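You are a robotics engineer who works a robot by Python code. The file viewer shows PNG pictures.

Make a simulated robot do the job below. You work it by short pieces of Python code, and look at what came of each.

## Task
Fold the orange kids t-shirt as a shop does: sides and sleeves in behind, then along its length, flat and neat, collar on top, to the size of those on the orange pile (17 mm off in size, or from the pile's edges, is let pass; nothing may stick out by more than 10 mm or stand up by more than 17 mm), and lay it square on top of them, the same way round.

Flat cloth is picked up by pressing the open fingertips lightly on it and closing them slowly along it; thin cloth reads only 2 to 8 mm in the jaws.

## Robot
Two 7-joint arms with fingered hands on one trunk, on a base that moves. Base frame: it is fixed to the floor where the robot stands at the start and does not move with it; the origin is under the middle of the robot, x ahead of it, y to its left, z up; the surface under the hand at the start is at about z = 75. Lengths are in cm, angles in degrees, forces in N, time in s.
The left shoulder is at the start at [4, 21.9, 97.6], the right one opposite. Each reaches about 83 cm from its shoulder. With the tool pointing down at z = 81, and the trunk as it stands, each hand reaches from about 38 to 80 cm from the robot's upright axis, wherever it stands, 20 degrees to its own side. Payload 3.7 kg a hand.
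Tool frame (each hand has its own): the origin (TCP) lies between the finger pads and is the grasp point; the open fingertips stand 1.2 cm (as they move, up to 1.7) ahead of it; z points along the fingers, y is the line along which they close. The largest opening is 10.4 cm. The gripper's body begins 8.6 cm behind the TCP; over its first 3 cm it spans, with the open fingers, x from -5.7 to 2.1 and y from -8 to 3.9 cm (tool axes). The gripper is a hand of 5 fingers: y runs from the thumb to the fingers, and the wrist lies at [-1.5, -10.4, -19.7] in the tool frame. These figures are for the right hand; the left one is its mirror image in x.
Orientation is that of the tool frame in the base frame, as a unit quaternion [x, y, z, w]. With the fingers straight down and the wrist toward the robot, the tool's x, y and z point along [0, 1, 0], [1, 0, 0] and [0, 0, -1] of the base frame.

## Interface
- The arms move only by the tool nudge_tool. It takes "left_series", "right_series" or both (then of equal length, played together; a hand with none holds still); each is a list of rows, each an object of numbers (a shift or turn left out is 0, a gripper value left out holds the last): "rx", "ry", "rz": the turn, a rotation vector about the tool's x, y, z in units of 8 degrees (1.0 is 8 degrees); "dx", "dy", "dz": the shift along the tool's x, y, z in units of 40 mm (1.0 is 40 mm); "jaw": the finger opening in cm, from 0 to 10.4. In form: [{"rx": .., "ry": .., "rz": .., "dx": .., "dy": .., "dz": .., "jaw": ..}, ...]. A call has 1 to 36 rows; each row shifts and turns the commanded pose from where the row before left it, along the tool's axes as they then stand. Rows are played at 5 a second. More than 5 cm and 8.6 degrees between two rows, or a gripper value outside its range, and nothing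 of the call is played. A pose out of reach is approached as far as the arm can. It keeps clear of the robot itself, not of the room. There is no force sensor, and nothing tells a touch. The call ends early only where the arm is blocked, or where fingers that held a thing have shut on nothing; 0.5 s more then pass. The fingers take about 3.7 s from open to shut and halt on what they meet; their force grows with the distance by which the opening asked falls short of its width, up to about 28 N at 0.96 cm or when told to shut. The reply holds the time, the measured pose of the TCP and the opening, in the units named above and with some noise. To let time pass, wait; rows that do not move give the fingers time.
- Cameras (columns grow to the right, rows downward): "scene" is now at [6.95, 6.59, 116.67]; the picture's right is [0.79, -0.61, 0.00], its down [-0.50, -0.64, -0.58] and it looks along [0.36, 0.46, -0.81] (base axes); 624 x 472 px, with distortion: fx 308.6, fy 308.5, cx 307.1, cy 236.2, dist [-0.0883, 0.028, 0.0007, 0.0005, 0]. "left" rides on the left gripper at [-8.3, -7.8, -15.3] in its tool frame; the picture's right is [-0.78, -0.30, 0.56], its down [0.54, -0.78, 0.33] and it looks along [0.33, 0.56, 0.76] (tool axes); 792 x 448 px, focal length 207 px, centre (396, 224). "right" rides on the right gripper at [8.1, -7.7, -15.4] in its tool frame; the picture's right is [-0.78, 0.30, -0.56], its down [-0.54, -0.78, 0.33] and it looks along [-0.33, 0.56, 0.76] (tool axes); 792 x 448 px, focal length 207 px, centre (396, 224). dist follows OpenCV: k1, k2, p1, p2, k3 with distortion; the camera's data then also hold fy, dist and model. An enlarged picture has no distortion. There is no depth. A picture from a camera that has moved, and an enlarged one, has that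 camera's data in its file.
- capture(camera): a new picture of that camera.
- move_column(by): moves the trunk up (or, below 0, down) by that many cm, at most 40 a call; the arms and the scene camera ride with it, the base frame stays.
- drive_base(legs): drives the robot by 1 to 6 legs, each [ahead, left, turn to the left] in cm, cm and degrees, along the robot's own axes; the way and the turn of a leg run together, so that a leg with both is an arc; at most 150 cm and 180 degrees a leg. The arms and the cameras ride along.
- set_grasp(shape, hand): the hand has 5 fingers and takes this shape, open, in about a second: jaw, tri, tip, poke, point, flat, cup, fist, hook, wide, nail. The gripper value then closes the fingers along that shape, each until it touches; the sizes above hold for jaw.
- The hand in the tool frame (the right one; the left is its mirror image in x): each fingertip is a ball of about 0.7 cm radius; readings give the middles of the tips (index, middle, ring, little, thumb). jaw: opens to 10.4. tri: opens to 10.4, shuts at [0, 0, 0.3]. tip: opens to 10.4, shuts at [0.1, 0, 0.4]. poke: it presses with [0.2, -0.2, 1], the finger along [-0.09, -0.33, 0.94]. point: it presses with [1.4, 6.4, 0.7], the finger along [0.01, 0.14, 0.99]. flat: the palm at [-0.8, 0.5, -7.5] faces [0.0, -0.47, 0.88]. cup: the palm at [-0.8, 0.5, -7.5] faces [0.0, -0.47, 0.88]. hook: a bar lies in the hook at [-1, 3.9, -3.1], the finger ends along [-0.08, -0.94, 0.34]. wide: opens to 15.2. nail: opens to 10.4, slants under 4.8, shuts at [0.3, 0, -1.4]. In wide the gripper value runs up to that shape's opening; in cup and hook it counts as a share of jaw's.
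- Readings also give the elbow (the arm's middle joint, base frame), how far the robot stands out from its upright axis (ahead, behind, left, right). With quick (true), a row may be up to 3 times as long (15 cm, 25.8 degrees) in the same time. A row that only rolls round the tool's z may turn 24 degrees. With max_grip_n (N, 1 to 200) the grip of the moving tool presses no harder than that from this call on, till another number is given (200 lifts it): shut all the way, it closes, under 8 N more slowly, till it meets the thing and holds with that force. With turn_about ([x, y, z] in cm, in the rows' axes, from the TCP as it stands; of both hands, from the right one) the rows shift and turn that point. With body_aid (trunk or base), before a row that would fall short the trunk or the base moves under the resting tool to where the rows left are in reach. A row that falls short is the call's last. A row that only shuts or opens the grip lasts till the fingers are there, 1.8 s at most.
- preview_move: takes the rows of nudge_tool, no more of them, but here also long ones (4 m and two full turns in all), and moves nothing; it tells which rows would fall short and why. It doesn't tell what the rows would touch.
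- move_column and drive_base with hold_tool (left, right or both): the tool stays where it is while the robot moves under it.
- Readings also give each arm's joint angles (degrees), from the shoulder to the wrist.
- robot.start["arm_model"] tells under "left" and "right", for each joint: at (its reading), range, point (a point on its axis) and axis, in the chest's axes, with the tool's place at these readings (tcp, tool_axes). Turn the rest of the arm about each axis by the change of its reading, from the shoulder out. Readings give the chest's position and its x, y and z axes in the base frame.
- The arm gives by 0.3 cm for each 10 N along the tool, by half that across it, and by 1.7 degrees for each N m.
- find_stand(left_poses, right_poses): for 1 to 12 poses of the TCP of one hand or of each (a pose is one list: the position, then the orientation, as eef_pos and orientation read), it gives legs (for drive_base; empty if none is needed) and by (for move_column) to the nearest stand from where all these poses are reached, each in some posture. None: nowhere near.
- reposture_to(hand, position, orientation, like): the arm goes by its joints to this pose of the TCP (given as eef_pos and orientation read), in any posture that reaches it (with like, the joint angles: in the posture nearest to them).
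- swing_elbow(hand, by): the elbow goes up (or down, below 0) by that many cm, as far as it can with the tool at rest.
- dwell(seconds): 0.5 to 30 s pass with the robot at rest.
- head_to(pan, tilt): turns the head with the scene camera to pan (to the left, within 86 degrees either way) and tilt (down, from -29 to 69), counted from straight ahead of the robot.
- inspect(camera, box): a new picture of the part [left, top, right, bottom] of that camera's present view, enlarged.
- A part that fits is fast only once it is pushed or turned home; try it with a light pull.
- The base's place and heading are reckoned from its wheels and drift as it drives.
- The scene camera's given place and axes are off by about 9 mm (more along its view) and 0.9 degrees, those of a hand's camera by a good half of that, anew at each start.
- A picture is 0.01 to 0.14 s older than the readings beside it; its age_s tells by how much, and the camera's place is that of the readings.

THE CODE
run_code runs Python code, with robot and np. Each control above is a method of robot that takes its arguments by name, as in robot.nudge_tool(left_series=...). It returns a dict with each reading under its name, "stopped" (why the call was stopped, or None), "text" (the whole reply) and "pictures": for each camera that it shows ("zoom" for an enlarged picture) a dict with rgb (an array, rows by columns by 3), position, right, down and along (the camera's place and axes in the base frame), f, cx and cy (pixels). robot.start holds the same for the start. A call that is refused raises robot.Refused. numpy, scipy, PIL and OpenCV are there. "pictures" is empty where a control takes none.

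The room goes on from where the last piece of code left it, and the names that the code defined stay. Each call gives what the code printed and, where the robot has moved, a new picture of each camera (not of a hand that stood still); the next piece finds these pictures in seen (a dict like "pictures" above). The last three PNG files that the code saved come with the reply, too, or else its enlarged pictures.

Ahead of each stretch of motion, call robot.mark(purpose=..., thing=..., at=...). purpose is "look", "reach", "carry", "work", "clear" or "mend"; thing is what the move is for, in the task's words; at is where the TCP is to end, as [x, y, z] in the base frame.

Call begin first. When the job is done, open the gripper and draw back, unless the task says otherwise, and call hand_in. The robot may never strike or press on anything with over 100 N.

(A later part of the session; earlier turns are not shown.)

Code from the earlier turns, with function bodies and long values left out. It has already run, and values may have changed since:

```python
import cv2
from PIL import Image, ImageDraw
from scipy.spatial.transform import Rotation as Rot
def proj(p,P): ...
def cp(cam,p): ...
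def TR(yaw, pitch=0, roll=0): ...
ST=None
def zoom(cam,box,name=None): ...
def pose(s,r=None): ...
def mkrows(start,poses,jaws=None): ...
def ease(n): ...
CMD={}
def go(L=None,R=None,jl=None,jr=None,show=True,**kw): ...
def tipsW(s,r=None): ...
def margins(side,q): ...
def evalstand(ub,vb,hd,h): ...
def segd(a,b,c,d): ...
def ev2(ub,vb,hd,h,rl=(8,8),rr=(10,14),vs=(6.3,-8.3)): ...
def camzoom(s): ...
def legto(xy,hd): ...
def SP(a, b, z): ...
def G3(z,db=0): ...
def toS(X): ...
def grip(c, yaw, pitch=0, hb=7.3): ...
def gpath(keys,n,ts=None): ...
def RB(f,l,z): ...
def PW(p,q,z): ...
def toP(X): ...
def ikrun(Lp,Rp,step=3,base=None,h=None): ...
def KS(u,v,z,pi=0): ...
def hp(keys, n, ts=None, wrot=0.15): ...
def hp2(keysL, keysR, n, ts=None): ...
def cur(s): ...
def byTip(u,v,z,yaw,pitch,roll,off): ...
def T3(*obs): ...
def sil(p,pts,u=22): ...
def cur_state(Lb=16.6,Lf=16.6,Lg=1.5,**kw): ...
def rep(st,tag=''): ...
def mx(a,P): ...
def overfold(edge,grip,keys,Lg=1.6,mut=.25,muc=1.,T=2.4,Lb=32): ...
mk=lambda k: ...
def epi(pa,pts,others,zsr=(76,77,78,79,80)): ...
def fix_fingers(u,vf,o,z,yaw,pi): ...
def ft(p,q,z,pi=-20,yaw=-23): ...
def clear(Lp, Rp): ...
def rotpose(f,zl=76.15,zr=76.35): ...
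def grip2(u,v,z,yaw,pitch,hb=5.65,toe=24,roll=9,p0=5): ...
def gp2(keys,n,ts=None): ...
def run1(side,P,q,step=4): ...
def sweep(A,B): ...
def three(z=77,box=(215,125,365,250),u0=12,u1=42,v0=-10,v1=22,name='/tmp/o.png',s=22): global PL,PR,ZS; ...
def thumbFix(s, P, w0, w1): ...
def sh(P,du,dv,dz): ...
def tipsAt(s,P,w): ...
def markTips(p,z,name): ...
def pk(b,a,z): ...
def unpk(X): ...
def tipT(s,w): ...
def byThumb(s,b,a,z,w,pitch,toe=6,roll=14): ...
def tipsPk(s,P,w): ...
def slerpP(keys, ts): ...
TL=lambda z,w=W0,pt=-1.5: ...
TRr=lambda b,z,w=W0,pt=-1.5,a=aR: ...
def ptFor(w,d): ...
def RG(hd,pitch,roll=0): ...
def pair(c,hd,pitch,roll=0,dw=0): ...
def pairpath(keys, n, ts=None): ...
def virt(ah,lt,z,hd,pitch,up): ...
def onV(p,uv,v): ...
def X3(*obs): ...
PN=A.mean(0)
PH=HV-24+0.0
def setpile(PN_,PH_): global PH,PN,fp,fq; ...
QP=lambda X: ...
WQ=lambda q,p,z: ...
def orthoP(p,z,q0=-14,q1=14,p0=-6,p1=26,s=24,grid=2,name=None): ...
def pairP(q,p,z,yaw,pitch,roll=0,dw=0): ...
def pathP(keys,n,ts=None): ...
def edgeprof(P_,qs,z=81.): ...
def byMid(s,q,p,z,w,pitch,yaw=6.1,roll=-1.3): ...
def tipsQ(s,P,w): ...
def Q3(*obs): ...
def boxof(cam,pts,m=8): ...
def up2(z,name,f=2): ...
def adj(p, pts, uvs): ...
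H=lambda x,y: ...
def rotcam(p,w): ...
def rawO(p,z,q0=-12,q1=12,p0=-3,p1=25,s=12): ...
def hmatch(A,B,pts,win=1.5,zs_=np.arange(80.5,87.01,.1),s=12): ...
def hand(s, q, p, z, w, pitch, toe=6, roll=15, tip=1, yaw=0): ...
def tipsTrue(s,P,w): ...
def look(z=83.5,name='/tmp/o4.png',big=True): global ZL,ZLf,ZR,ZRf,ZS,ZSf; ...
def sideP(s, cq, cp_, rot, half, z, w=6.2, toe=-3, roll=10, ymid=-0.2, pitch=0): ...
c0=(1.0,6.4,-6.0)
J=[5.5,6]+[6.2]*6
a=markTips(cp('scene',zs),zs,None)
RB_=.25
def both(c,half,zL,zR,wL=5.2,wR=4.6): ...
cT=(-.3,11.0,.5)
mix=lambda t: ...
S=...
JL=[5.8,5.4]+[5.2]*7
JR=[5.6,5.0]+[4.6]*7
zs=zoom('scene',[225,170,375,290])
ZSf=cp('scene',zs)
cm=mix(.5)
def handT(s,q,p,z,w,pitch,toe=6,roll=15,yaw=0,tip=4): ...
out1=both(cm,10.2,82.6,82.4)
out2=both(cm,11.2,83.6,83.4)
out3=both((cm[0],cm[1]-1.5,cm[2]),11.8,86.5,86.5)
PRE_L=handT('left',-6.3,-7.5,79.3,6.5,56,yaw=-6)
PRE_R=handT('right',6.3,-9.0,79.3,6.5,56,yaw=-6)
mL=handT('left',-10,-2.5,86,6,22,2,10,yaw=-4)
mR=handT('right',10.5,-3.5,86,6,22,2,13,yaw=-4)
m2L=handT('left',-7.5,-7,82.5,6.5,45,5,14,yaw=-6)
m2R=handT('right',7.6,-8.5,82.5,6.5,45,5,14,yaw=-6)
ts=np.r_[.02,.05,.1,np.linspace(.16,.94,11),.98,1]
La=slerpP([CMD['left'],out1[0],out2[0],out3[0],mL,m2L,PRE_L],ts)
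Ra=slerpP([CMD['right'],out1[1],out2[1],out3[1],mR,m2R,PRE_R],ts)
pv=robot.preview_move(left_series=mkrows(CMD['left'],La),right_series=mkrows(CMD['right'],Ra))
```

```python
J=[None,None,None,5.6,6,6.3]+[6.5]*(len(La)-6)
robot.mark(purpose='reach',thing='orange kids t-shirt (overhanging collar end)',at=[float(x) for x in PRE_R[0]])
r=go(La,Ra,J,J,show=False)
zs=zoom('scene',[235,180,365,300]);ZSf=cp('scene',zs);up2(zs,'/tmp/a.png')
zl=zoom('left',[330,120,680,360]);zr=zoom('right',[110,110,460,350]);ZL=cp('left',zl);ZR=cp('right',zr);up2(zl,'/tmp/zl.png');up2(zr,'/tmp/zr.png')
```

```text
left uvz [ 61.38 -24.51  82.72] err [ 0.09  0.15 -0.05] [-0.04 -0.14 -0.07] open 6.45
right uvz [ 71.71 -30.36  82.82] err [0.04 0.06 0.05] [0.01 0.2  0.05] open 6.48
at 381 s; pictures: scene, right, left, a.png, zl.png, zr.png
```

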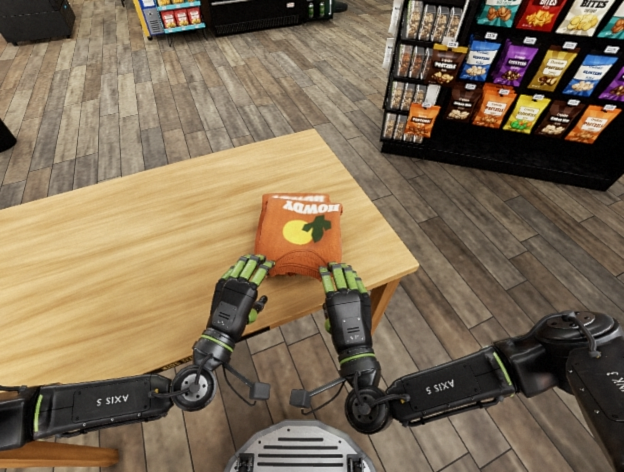

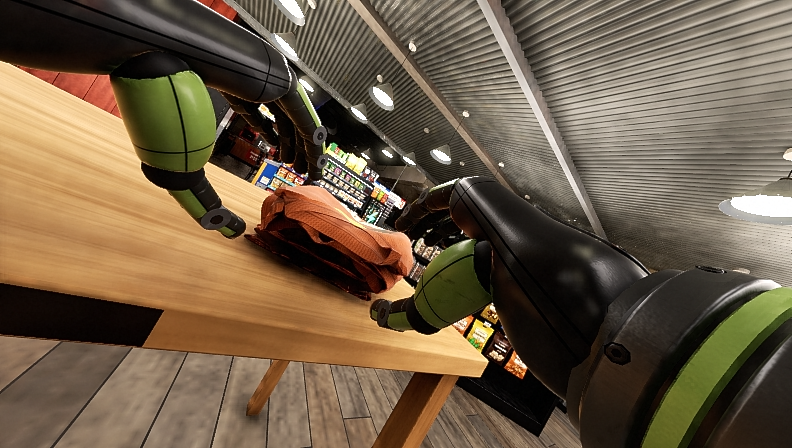

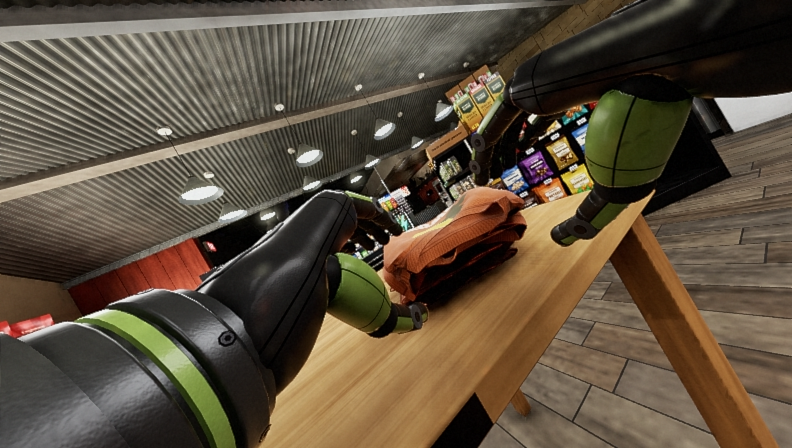

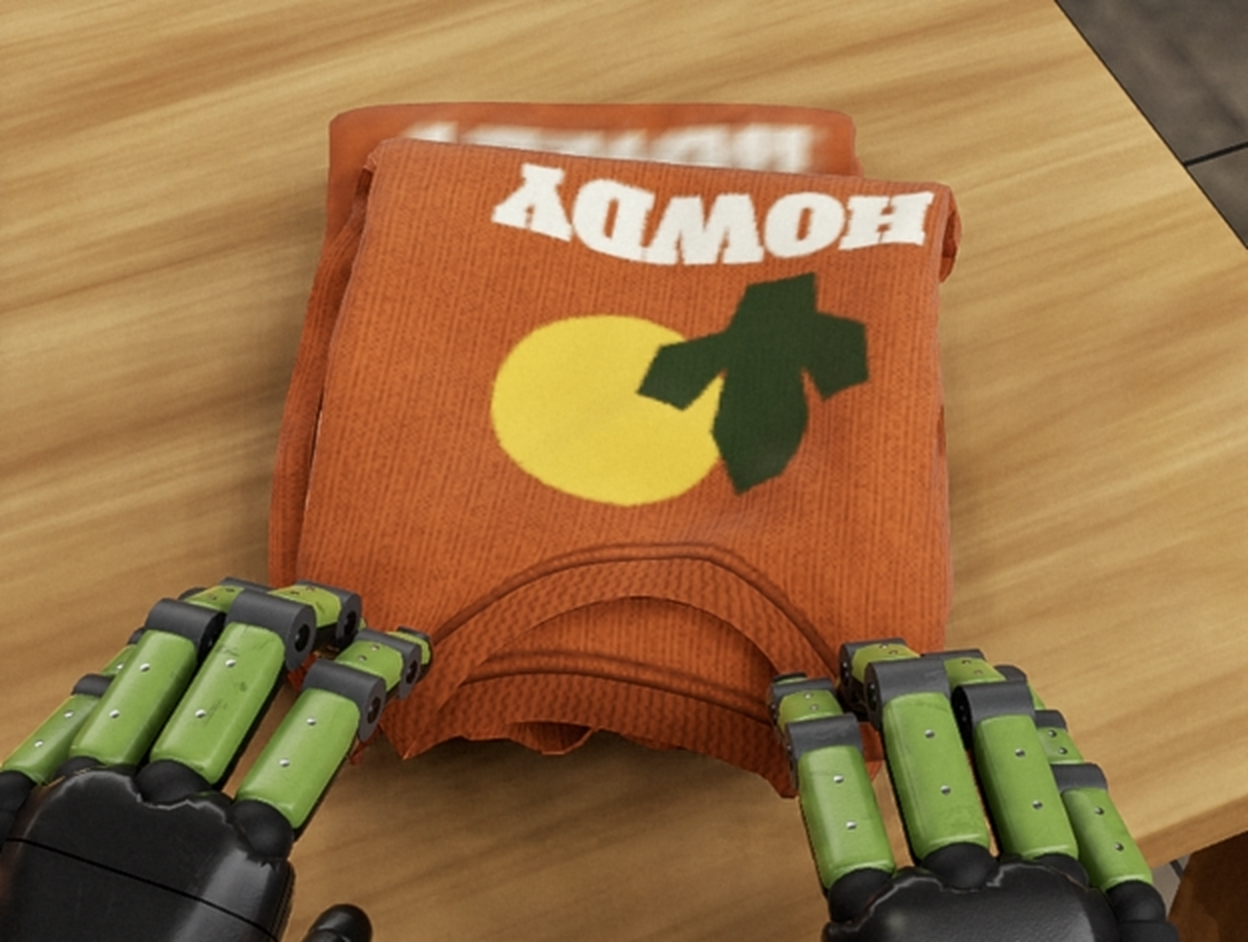

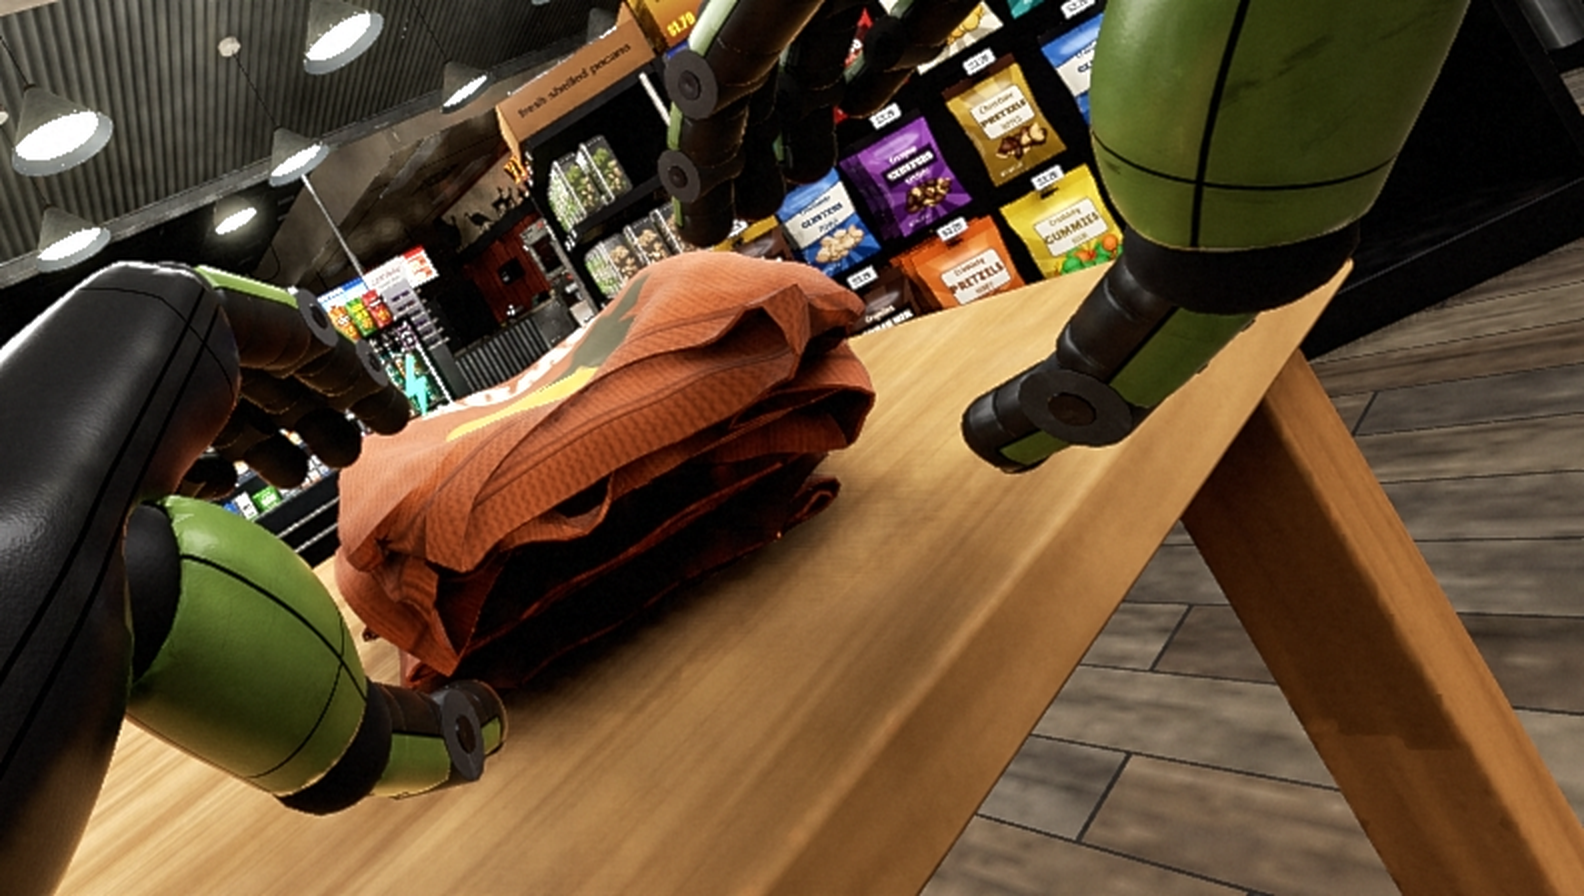

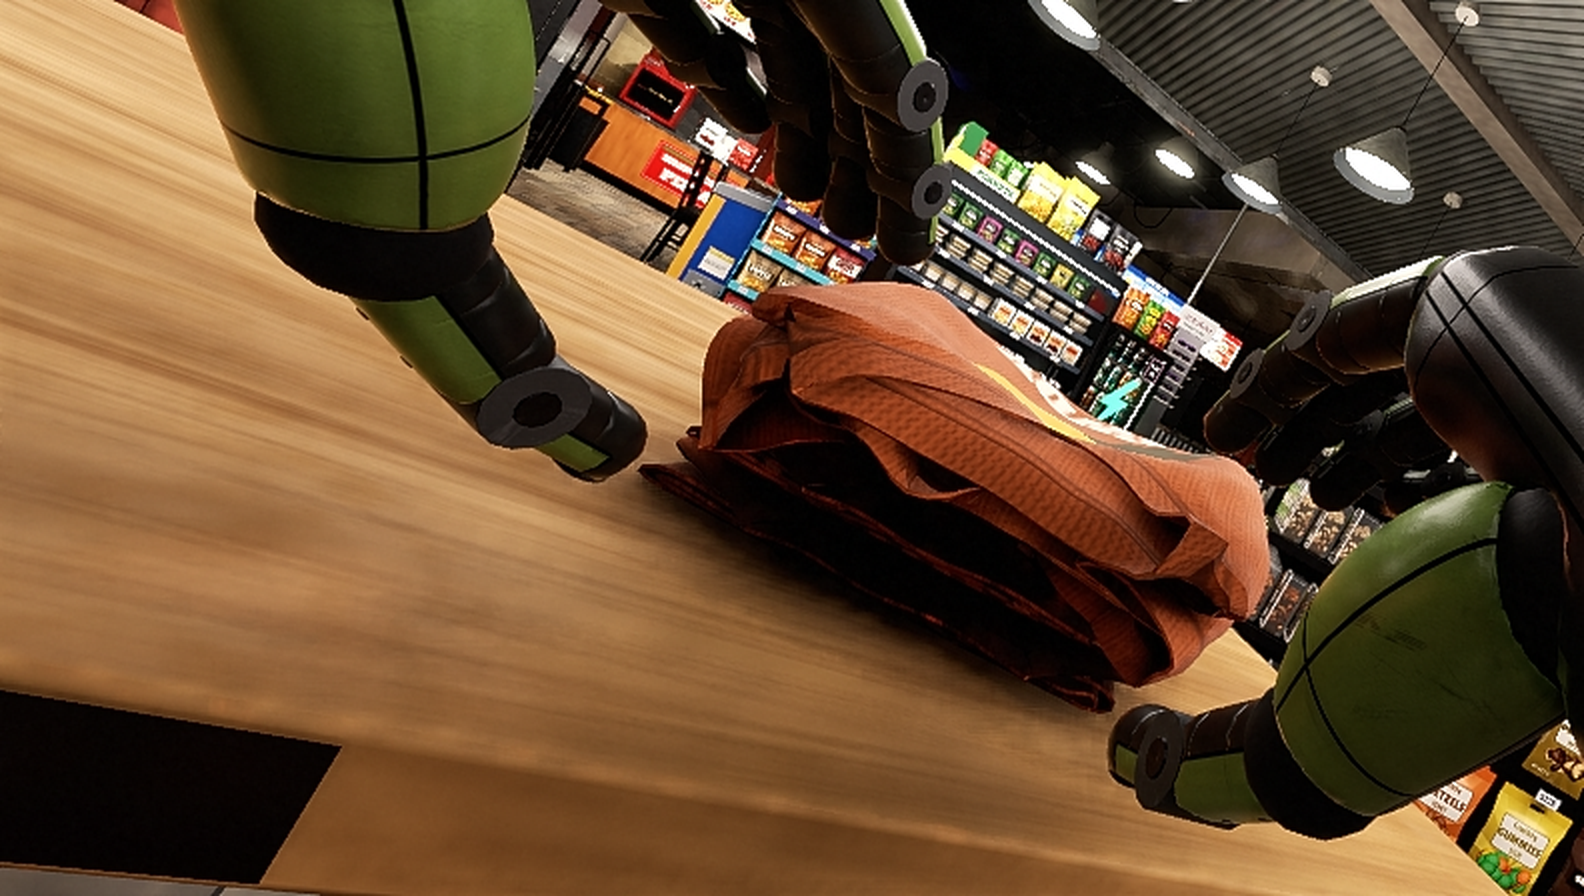

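```python
def frontP(p,pp,q0=-13,q1=13,z0=74,z1=89,s=45,gam=.6):
    Hh=int((z1-z0)*s);W=int((q1-q0)*s);Z=z1-(np.arange(Hh)+.5)/s;Qv=q0+(np.arange(W)+.5)/s
    X=PN+Qv[None,:,None]*fq+pp*fp+Z[:,None,None]*np.array([0,0,1.]);uv=proj(p,X).astype(np.float32)
    im=cv2.remap(np.ascontiguousarray(p['rgb']),uv[...,0],uv[...,1],cv2.INTER_CUBIC);im=(255*(im/255.)**gam).astype(np.uint8);ov=im.copy()
    for z in range(int(z0),int(z1)+1): cv2.line(ov,(0,int((z1-z)*s)),(W,int((z1-z)*s)),(0,255,255),1)
    for q in range(int(q0)+1,int(q1)+1,2): cv2.line(ov,(int((q-q0)*s),0),(int((q-q0)*s),Hh),(0,255,255),1)
    im=cv2.addWeighted(ov,.25,im,.75,0)
    for z in range(int(z0),int(z1)+1): cv2.putText(im,str(z),(2,int((z1-z)*s)-2),0,.45,(255,255,255),1)
    for q in range(int(q0)+1,int(q1)+1,2): cv2.putText(im,str(q),(int((q-q0)*s)+2,14),0,.45,(255,255,255),1)
    return im
FB=[WQ(q,p,z) for q in(-10,11) for p in(-4,6) for z in(75,86)]
zl=zoom('left',boxof('left',FB,2));zr=zoom('right',boxof('right',FB,2));ZL=cp('left',zl);ZR=cp('right',zr)
print([QP(np.array(p['position'])).round(1) for p in(ZL,ZR)])
Image.fromarray(np.vstack([frontP(ZL,-2),frontP(ZR,-2)])).save('/tmp/f.png')
```

```text
[array([ -4.7, -24.7,  86.4]), array([  0.8, -24.2,  85.2])]
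at 381 s; pictures: f.png
```

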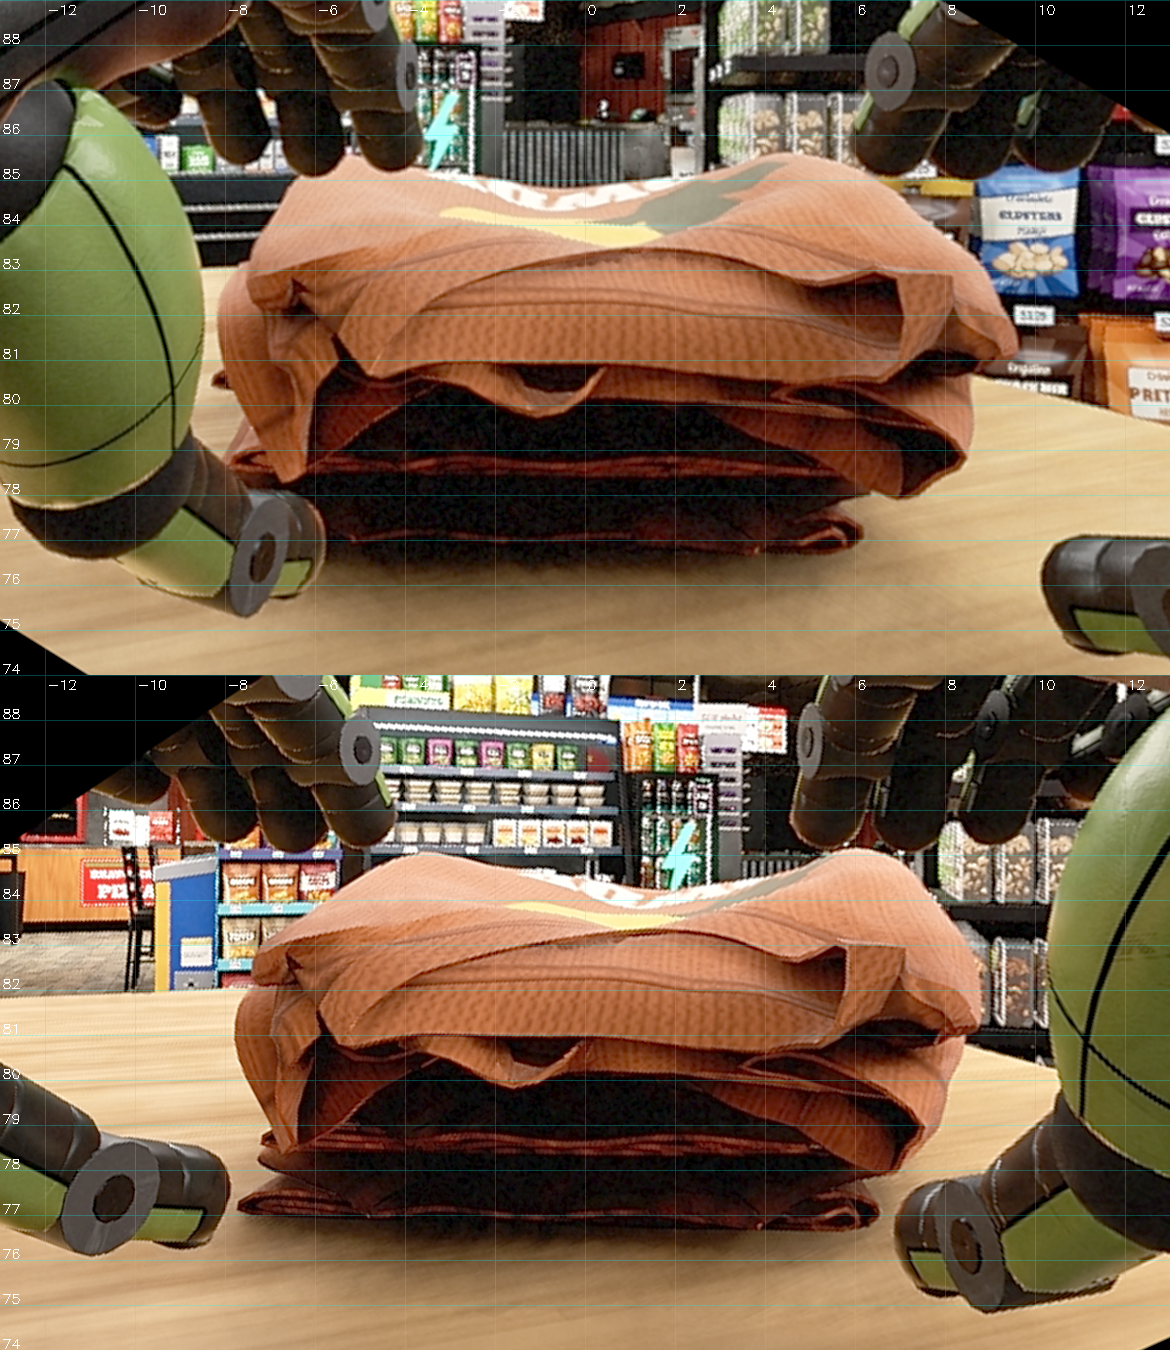

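```python
WO=7.8
KL=[(-4.9,-4.8,78.4,4,21),(-4.4,-2.6,78.2,3,23),(-4.4,-1.45,78.3,3,23),(-4.7,-1.3,79.8,3,22),(-5.3,-1.2,81.3,4,19),(-5.8,-.6,82.25,5,17),(-6.0,.6,82.4,6,15.5)]
KR=[(4.7,-5.6,78.3,4,21),(4.1,-3.0,78.1,3,23),(4.1,-1.55,78.2,3,23),(4.6,-1.5,79.8,3,22),(5.5,-1.5,81.3,4,19),(6.3,-1.25,82.2,5,17),(6.7,-.7,82.4,6,15.5)]
kl=[handT('left',q,p,z,WO,56,t,ro,-6) for q,p,z,t,ro in KL];kr=[handT('right',q,p,z,WO,56,t,ro,-6) for q,p,z,t,ro in KR]
def midP(a,b,t=.5): return (a[0]*(1-t)+b[0]*t,(Rot.from_matrix(a[1])*Rot.from_rotvec(t*(Rot.from_matrix(a[1]).inv()*Rot.from_matrix(b[1])).as_rotvec())).as_matrix())
La=[midP(CMD['left'],kl[0],.2),midP(CMD['left'],kl[0],.55),kl[0],kl[1],midP(kl[1],kl[2],.75),kl[2]];Ra=[midP(CMD['right'],kr[0],.2),midP(CMD['right'],kr[0],.55),kr[0],kr[1],midP(kr[1],kr[2],.75),kr[2]]
Lb=[midP(kl[2],kl[3]),kl[3],midP(kl[3],kl[4]),kl[4],kl[5],kl[6]];Rb=[midP(kr[2],kr[3]),kr[3],midP(kr[3],kr[4]),kr[4],kr[5],kr[6]]
print(mx(CMD['left'],La+Lb),mx(CMD['right'],Ra+Rb),clear(La+Lb,Ra+Rb))
for l_,r_ in list(zip(La+Lb,Ra+Rb))[2::3]: print(tipsQ('left',l_,WO)[[0,1,2,4]].round(1).tolist(),tipsQ('right',r_,WO)[[0,1,2,4]].round(1).tolist())
pv=robot.preview_move(left_series=mkrows(CMD['left'],La+Lb),right_series=mkrows(CMD['right'],Ra+Rb));print(pv['text'][:30])
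```

```text
(np.float64(2.26), np.float64(2.85)) (np.float64(2.65), np.float64(2.85)) [ 5.6 11.3 11.   3.1]
[[-3.2, 0.1, 86.1], [-4.7, 0.8, 85.9], [-6.3, 1.3, 85.9], [-4.9, -4.8, 78.4]] [[3.7, -0.5, 86.0], [5.4, -0.1, 85.8], [7.1, 0.1, 85.8], [4.5, -5.6, 78.3]]
[[-2.8, 3.4, 86.0], [-4.3, 4.2, 85.8], [-5.9, 4.7, 85.7], [-4.4, -1.5, 78.3]] [[3.3, 3.5, 85.9], [4.9, 4.0, 85.7], [6.6, 4.2, 85.6], [3.8, -1.5, 78.2]]
[[-3.3, 3.6, 88.2], [-4.8, 4.4, 88.0], [-6.5, 4.8, 88.0], [-5.0, -1.2, 80.5]] [[4.2, 3.6, 88.2], [5.8, 4.0, 88.0], [7.5, 4.2, 88.0], [4.8, -1.5, 80.5]]
[[-3.9, 5.4, 90.0], [-5.5, 6.1, 90.0], [-7.1, 6.5, 90.1], [-6.0, 0.6, 82.4]] [[5.4, 4.5, 90.0], [7.1, 4.8, 90.0], [8.8, 4.9, 90.1], [6.5, -0.7, 82.4]]
every row is in reach
left fin
at 381 s; pictures: scene
```

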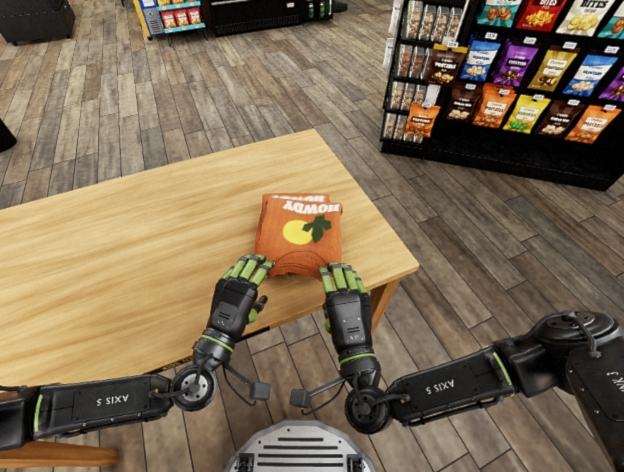

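```python
J=[7,7.5]+[WO]*4
r=go(La,Ra,J,J,show=False)
def front2(pp=-2,name='/tmp/f.png',FB_=None):
    global ZL,ZR
    zl=zoom('left',boxof('left',FB_ or FB,2));zr=zoom('right',boxof('right',FB_ or FB,2));ZL=cp('left',zl);ZR=cp('right',zr)
    print([QP(np.array(p['position'])).round(1) for p in(ZL,ZR)])
    Image.fromarray(np.vstack([frontP(ZL,pp),frontP(ZR,pp)])).save(name)
front2()
```

```text
left uvz [ 65.54 -19.16  82.27] err [ 0.16  0.07 -0.04] [-0.07 -0.09 -0.36] open 7.8
right uvz [ 72.89 -22.3   82.2 ] err [ 0.14  0.09 -0.01] [-0.24  0.01  0.11] open 7.75
[array([ -5.2, -18.1,  86.5]), array([  0.6, -16.7,  84.9])]
at 383 s; pictures: scene, right, left, f.png
```

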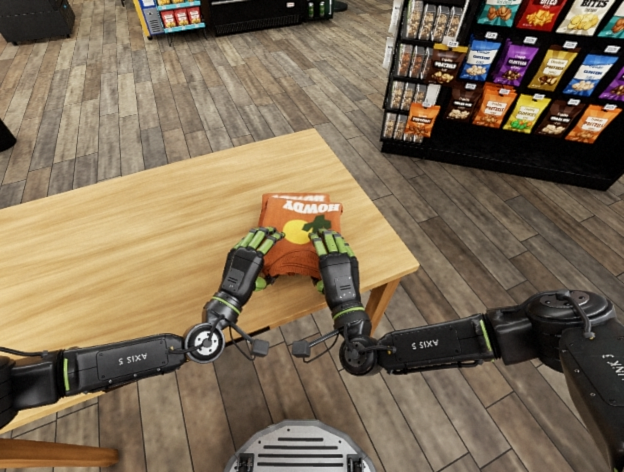

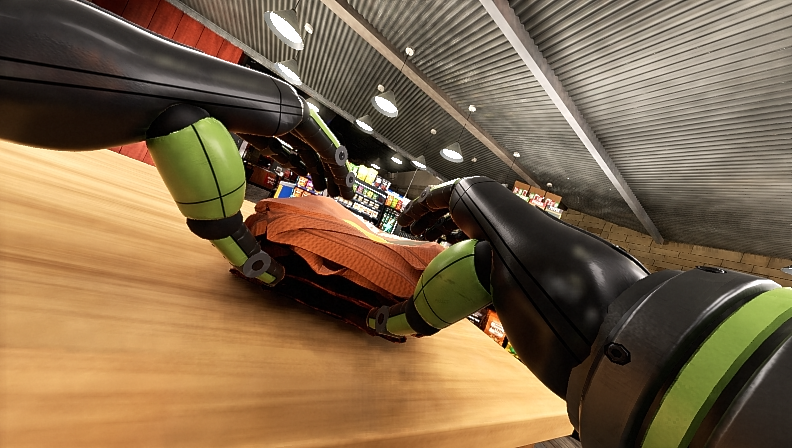

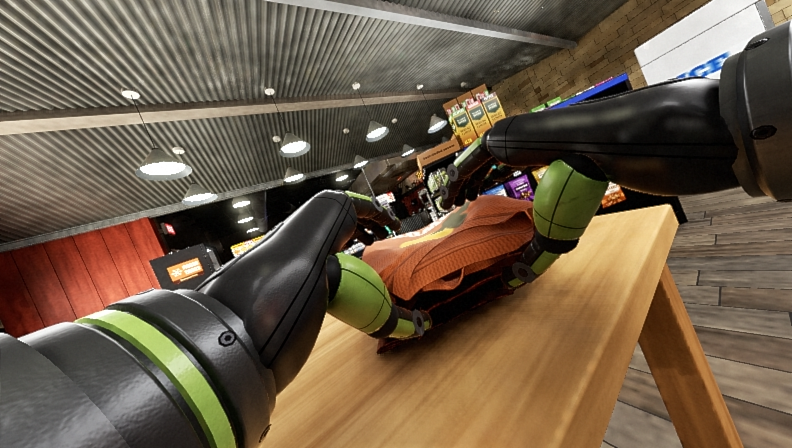

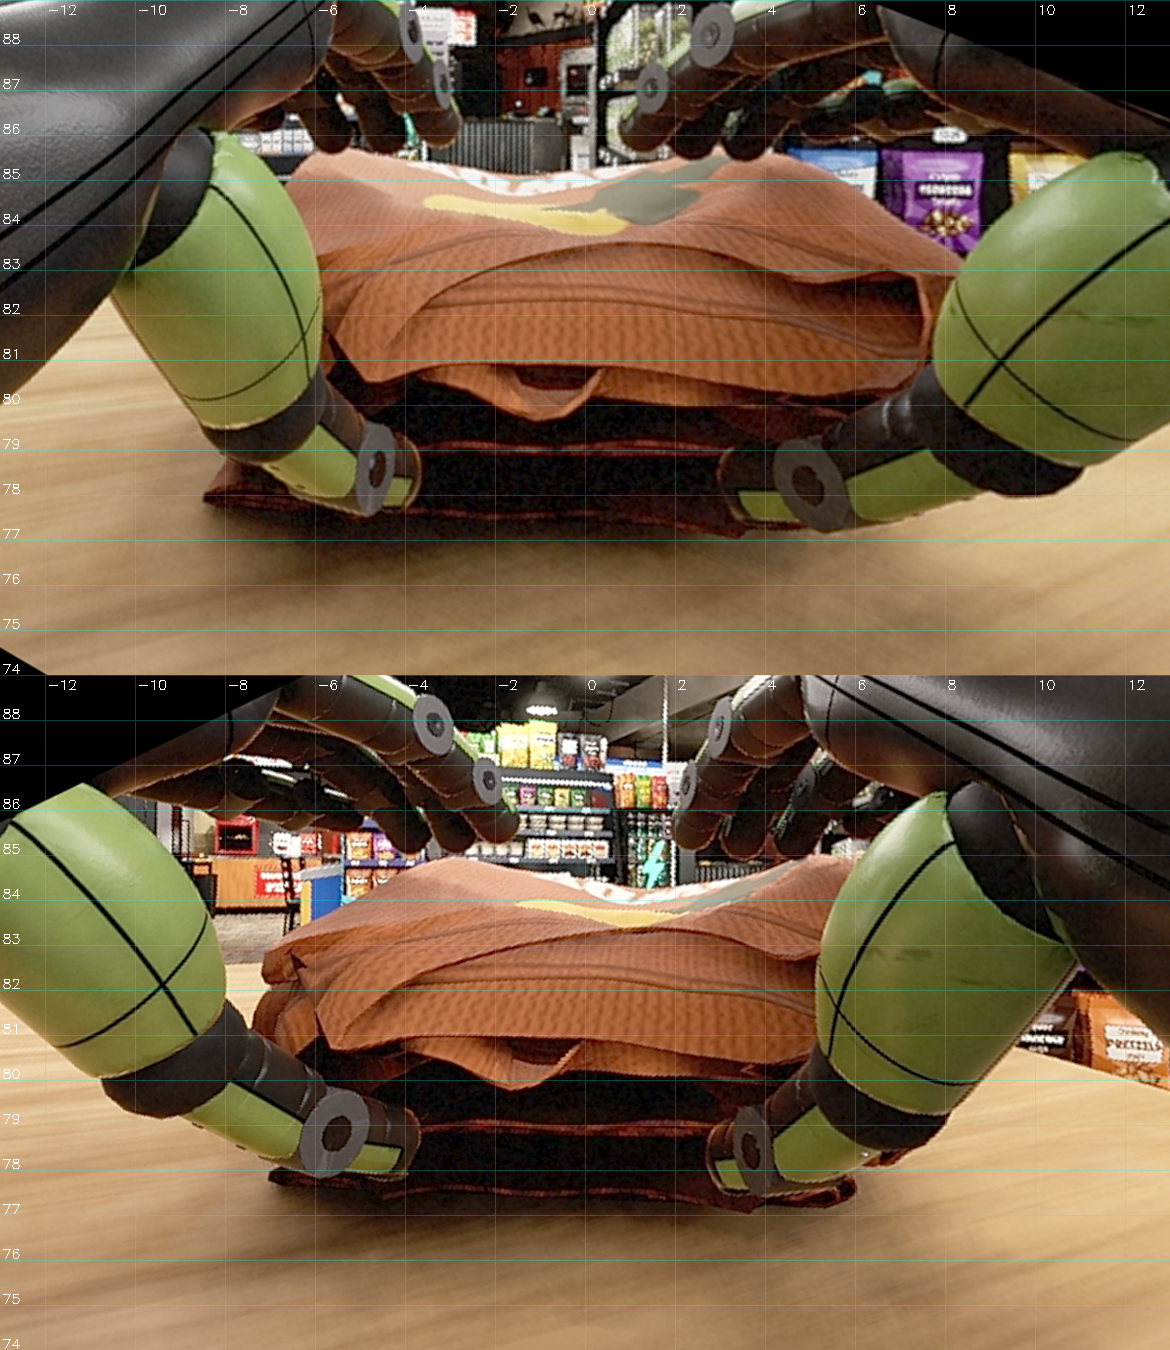

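```python
r=go(Lb,Rb,show=False)
FB=[WQ(q,p,z) for q in(-10,11) for p in(-5,6) for z in(77,87)]
front2(-3)
zs=zoom('scene',[235,180,365,300]);ZSf=cp('scene',zs);up2(zs,'/tmp/a.png')
```

```text
left uvz [ 65.08 -16.83  86.35] err [ 0.14  0.07 -0.06] [-0.19  0.01 -0.38] open 7.83
right uvz [ 75.42 -22.38  86.41] err [0.17 0.03 0.  ] [-0.13 -0.15  0.06] open 7.78
[array([ -4.5, -16.2,  90.1]), array([  1.3, -15.5,  88.7])]
at 387 s; pictures: scene, right, left, f.png, a.png
```

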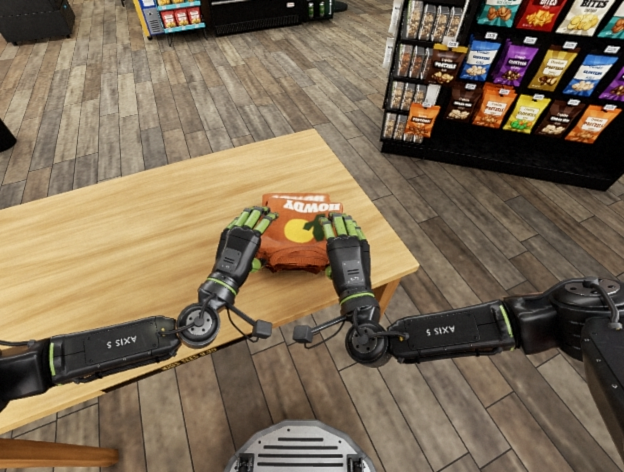

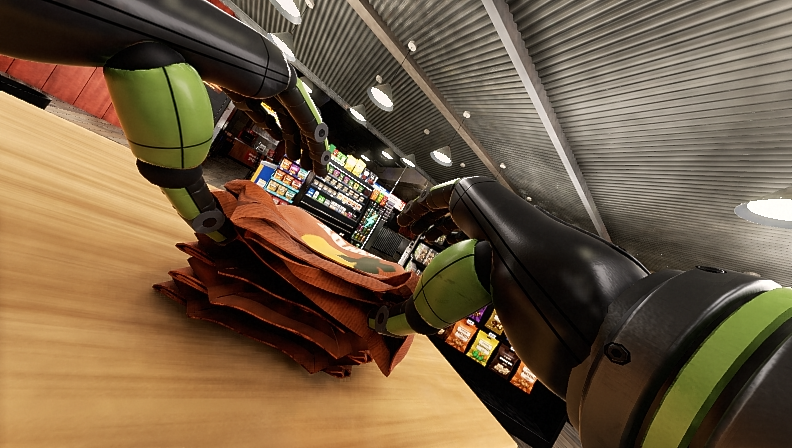

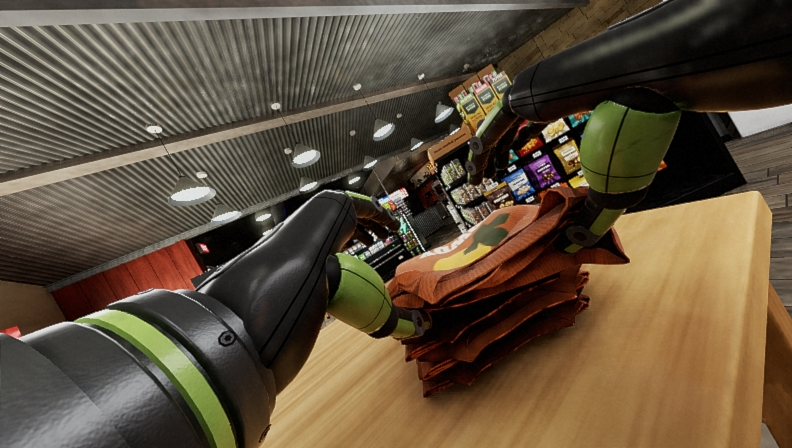

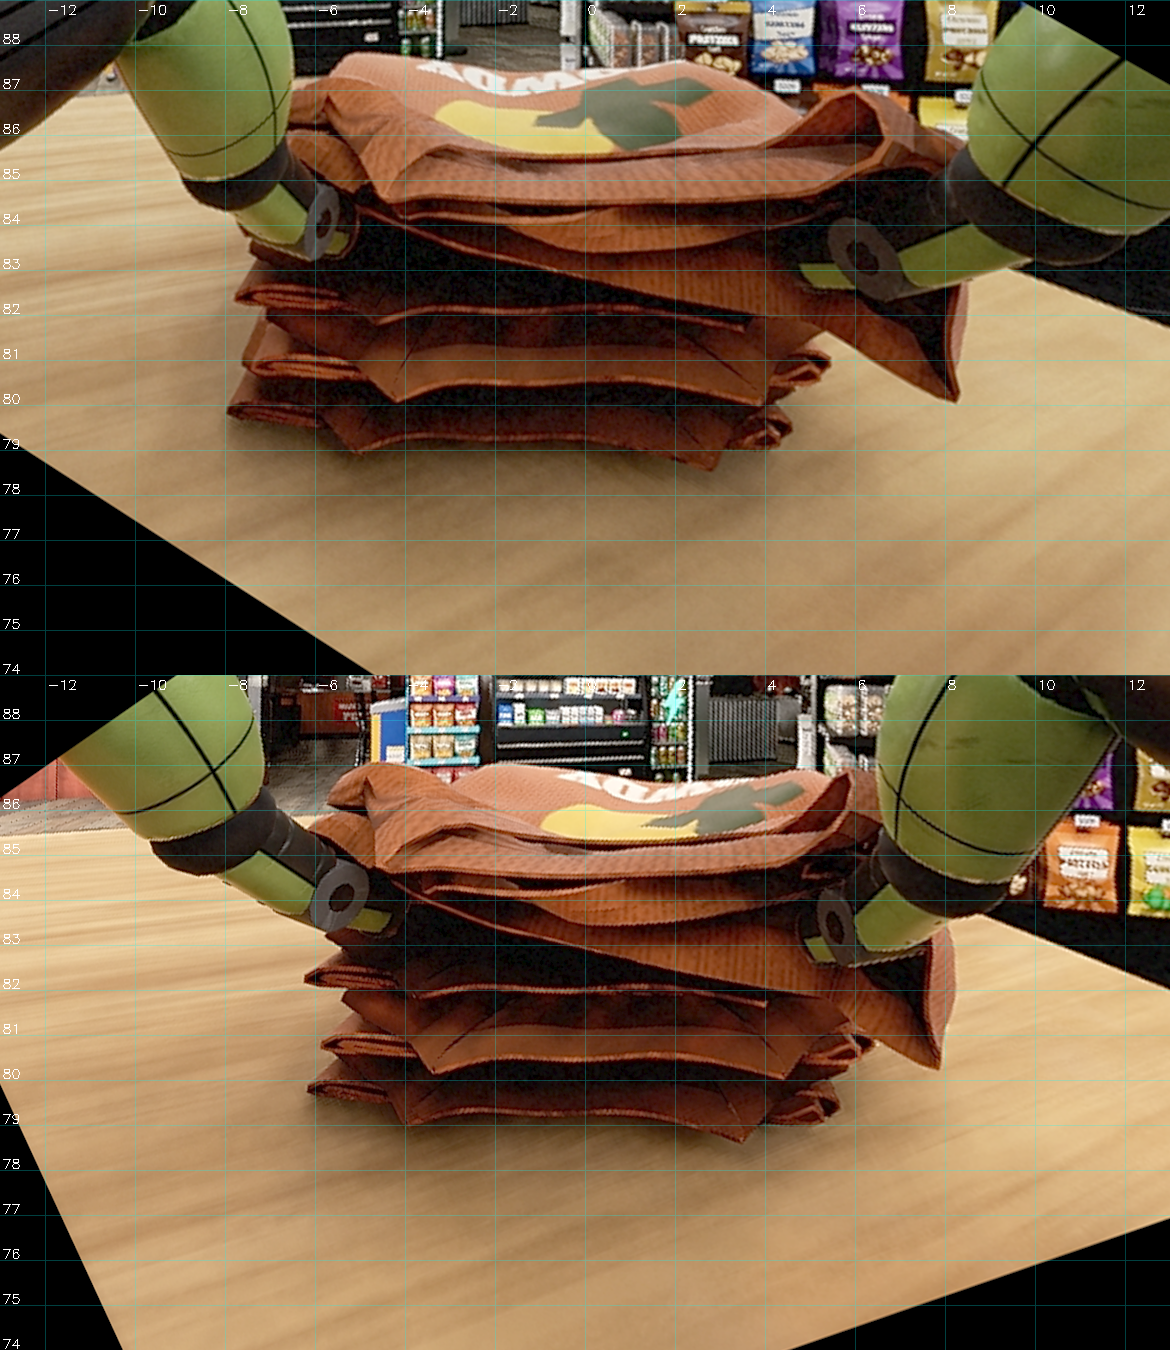

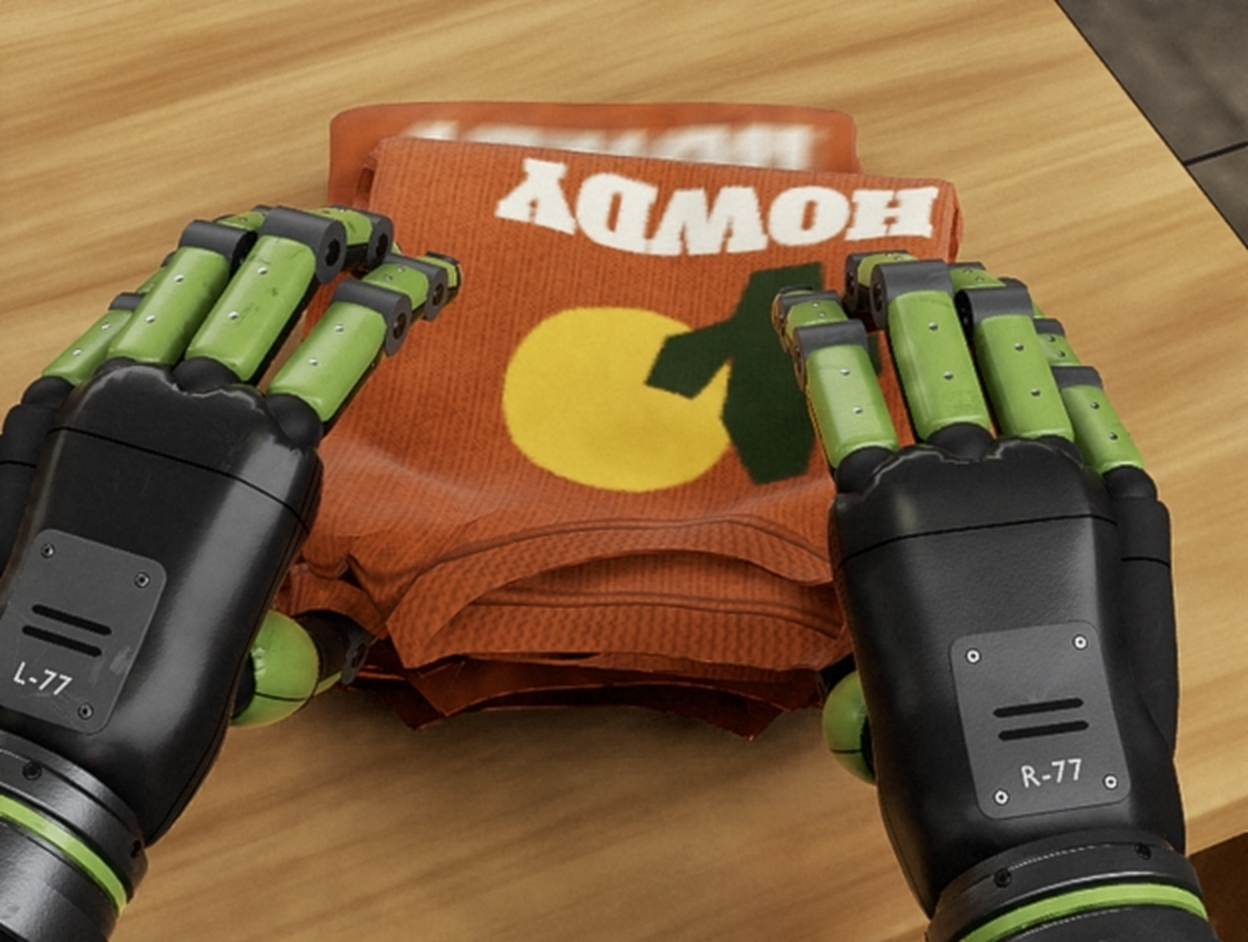

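```python
ws=[7.2,6.65,6.1,5.55,5.0,4.45,3.9,3.4,2.9,2.5,2.1,1.7,1.3]
n=len(ws)
La=[handT('left',-6.0,.6+.3*(i+1)/n,82.4+.35*(i+1)/n,w,56+5*(i+1)/n,6,15.5,-6) for i,w in enumerate(ws)];Ra=[handT('right',6.7,-.7+.2*(i+1)/n,82.4+.35*(i+1)/n,w,56+5*(i+1)/n,6,15.5,-6) for i,w in enumerate(ws)]
La+=[La[-1]]*3;Ra+=[Ra[-1]]*3;J=ws+[0,0,0]
print(clear(La,Ra))
pv=robot.preview_move(left_series=mkrows(CMD['left'],La),right_series=mkrows(CMD['right'],Ra));print(pv['text'][:30]);assert pv['text'].startswith('every')
r=go(La,Ra,J,J,show=False,max_grip_n=8)
for s in('left','right'): print(s,QP(pose(s)[0]).round(2),np.array([QP(t) for t in tipsW(s)]).round(1).tolist(),ST[s+'_fingertips'])
front2(-2)
zs=zoom('scene',[235,180,365,300]);ZSf=cp('scene',zs);up2(zs,'/tmp/a.png')
orthoP(ZSf,83.5,p0=-8,p1=24,s=25,name='/tmp/o4.png');
```

```text
[ 5.8 11.7 11.9  6. ]
every row is in reach
left fin
left uvz [ 63.96 -18.1   84.08] err [ 0.11  0.08 -0.04] [ 0.12  0.15 -0.09] open 1.19
right uvz [ 74.86 -24.11  84.12] err [ 0.11  0.03 -0.  ] [-0.14  0.16 -0.09] open 1.19
left [-5.99  1.41 84.08] [[-5.1, 2.0, 84.9], [-6.7, 2.7, 84.9], [-8.5, 2.9, 84.8], [-10.1, 2.5, 85.4], [-6.0, 1.0, 83.3]] [[-0.62, 1.15, 0.4], [1.12, 1.19, 0.36], [2.8, 0.89, -0.03], [4.18, 0.98, -1.23], [-0.11, -0.87, 0.07]]
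right [ 6.38  0.02 84.12] [[5.7, 0.8, 84.9], [7.3, 1.1, 85.0], [9.1, 1.0, 84.7], [10.8, 0.3, 85.4], [6.5, -0.3, 83.3]] [[0.57, 1.09, 0.41], [-1.09, 1.25, 0.31], [-2.79, 0.8, 0.09], [-4.31, 1.01, -1.18], [-0.05, -0.88, 0.07]]
[array([ -5. , -18.1,  86.3]), array([  1.4, -17.4,  84.9])]
at 391 s; pictures: scene, right, left, f.png, a.png, o4.png
```

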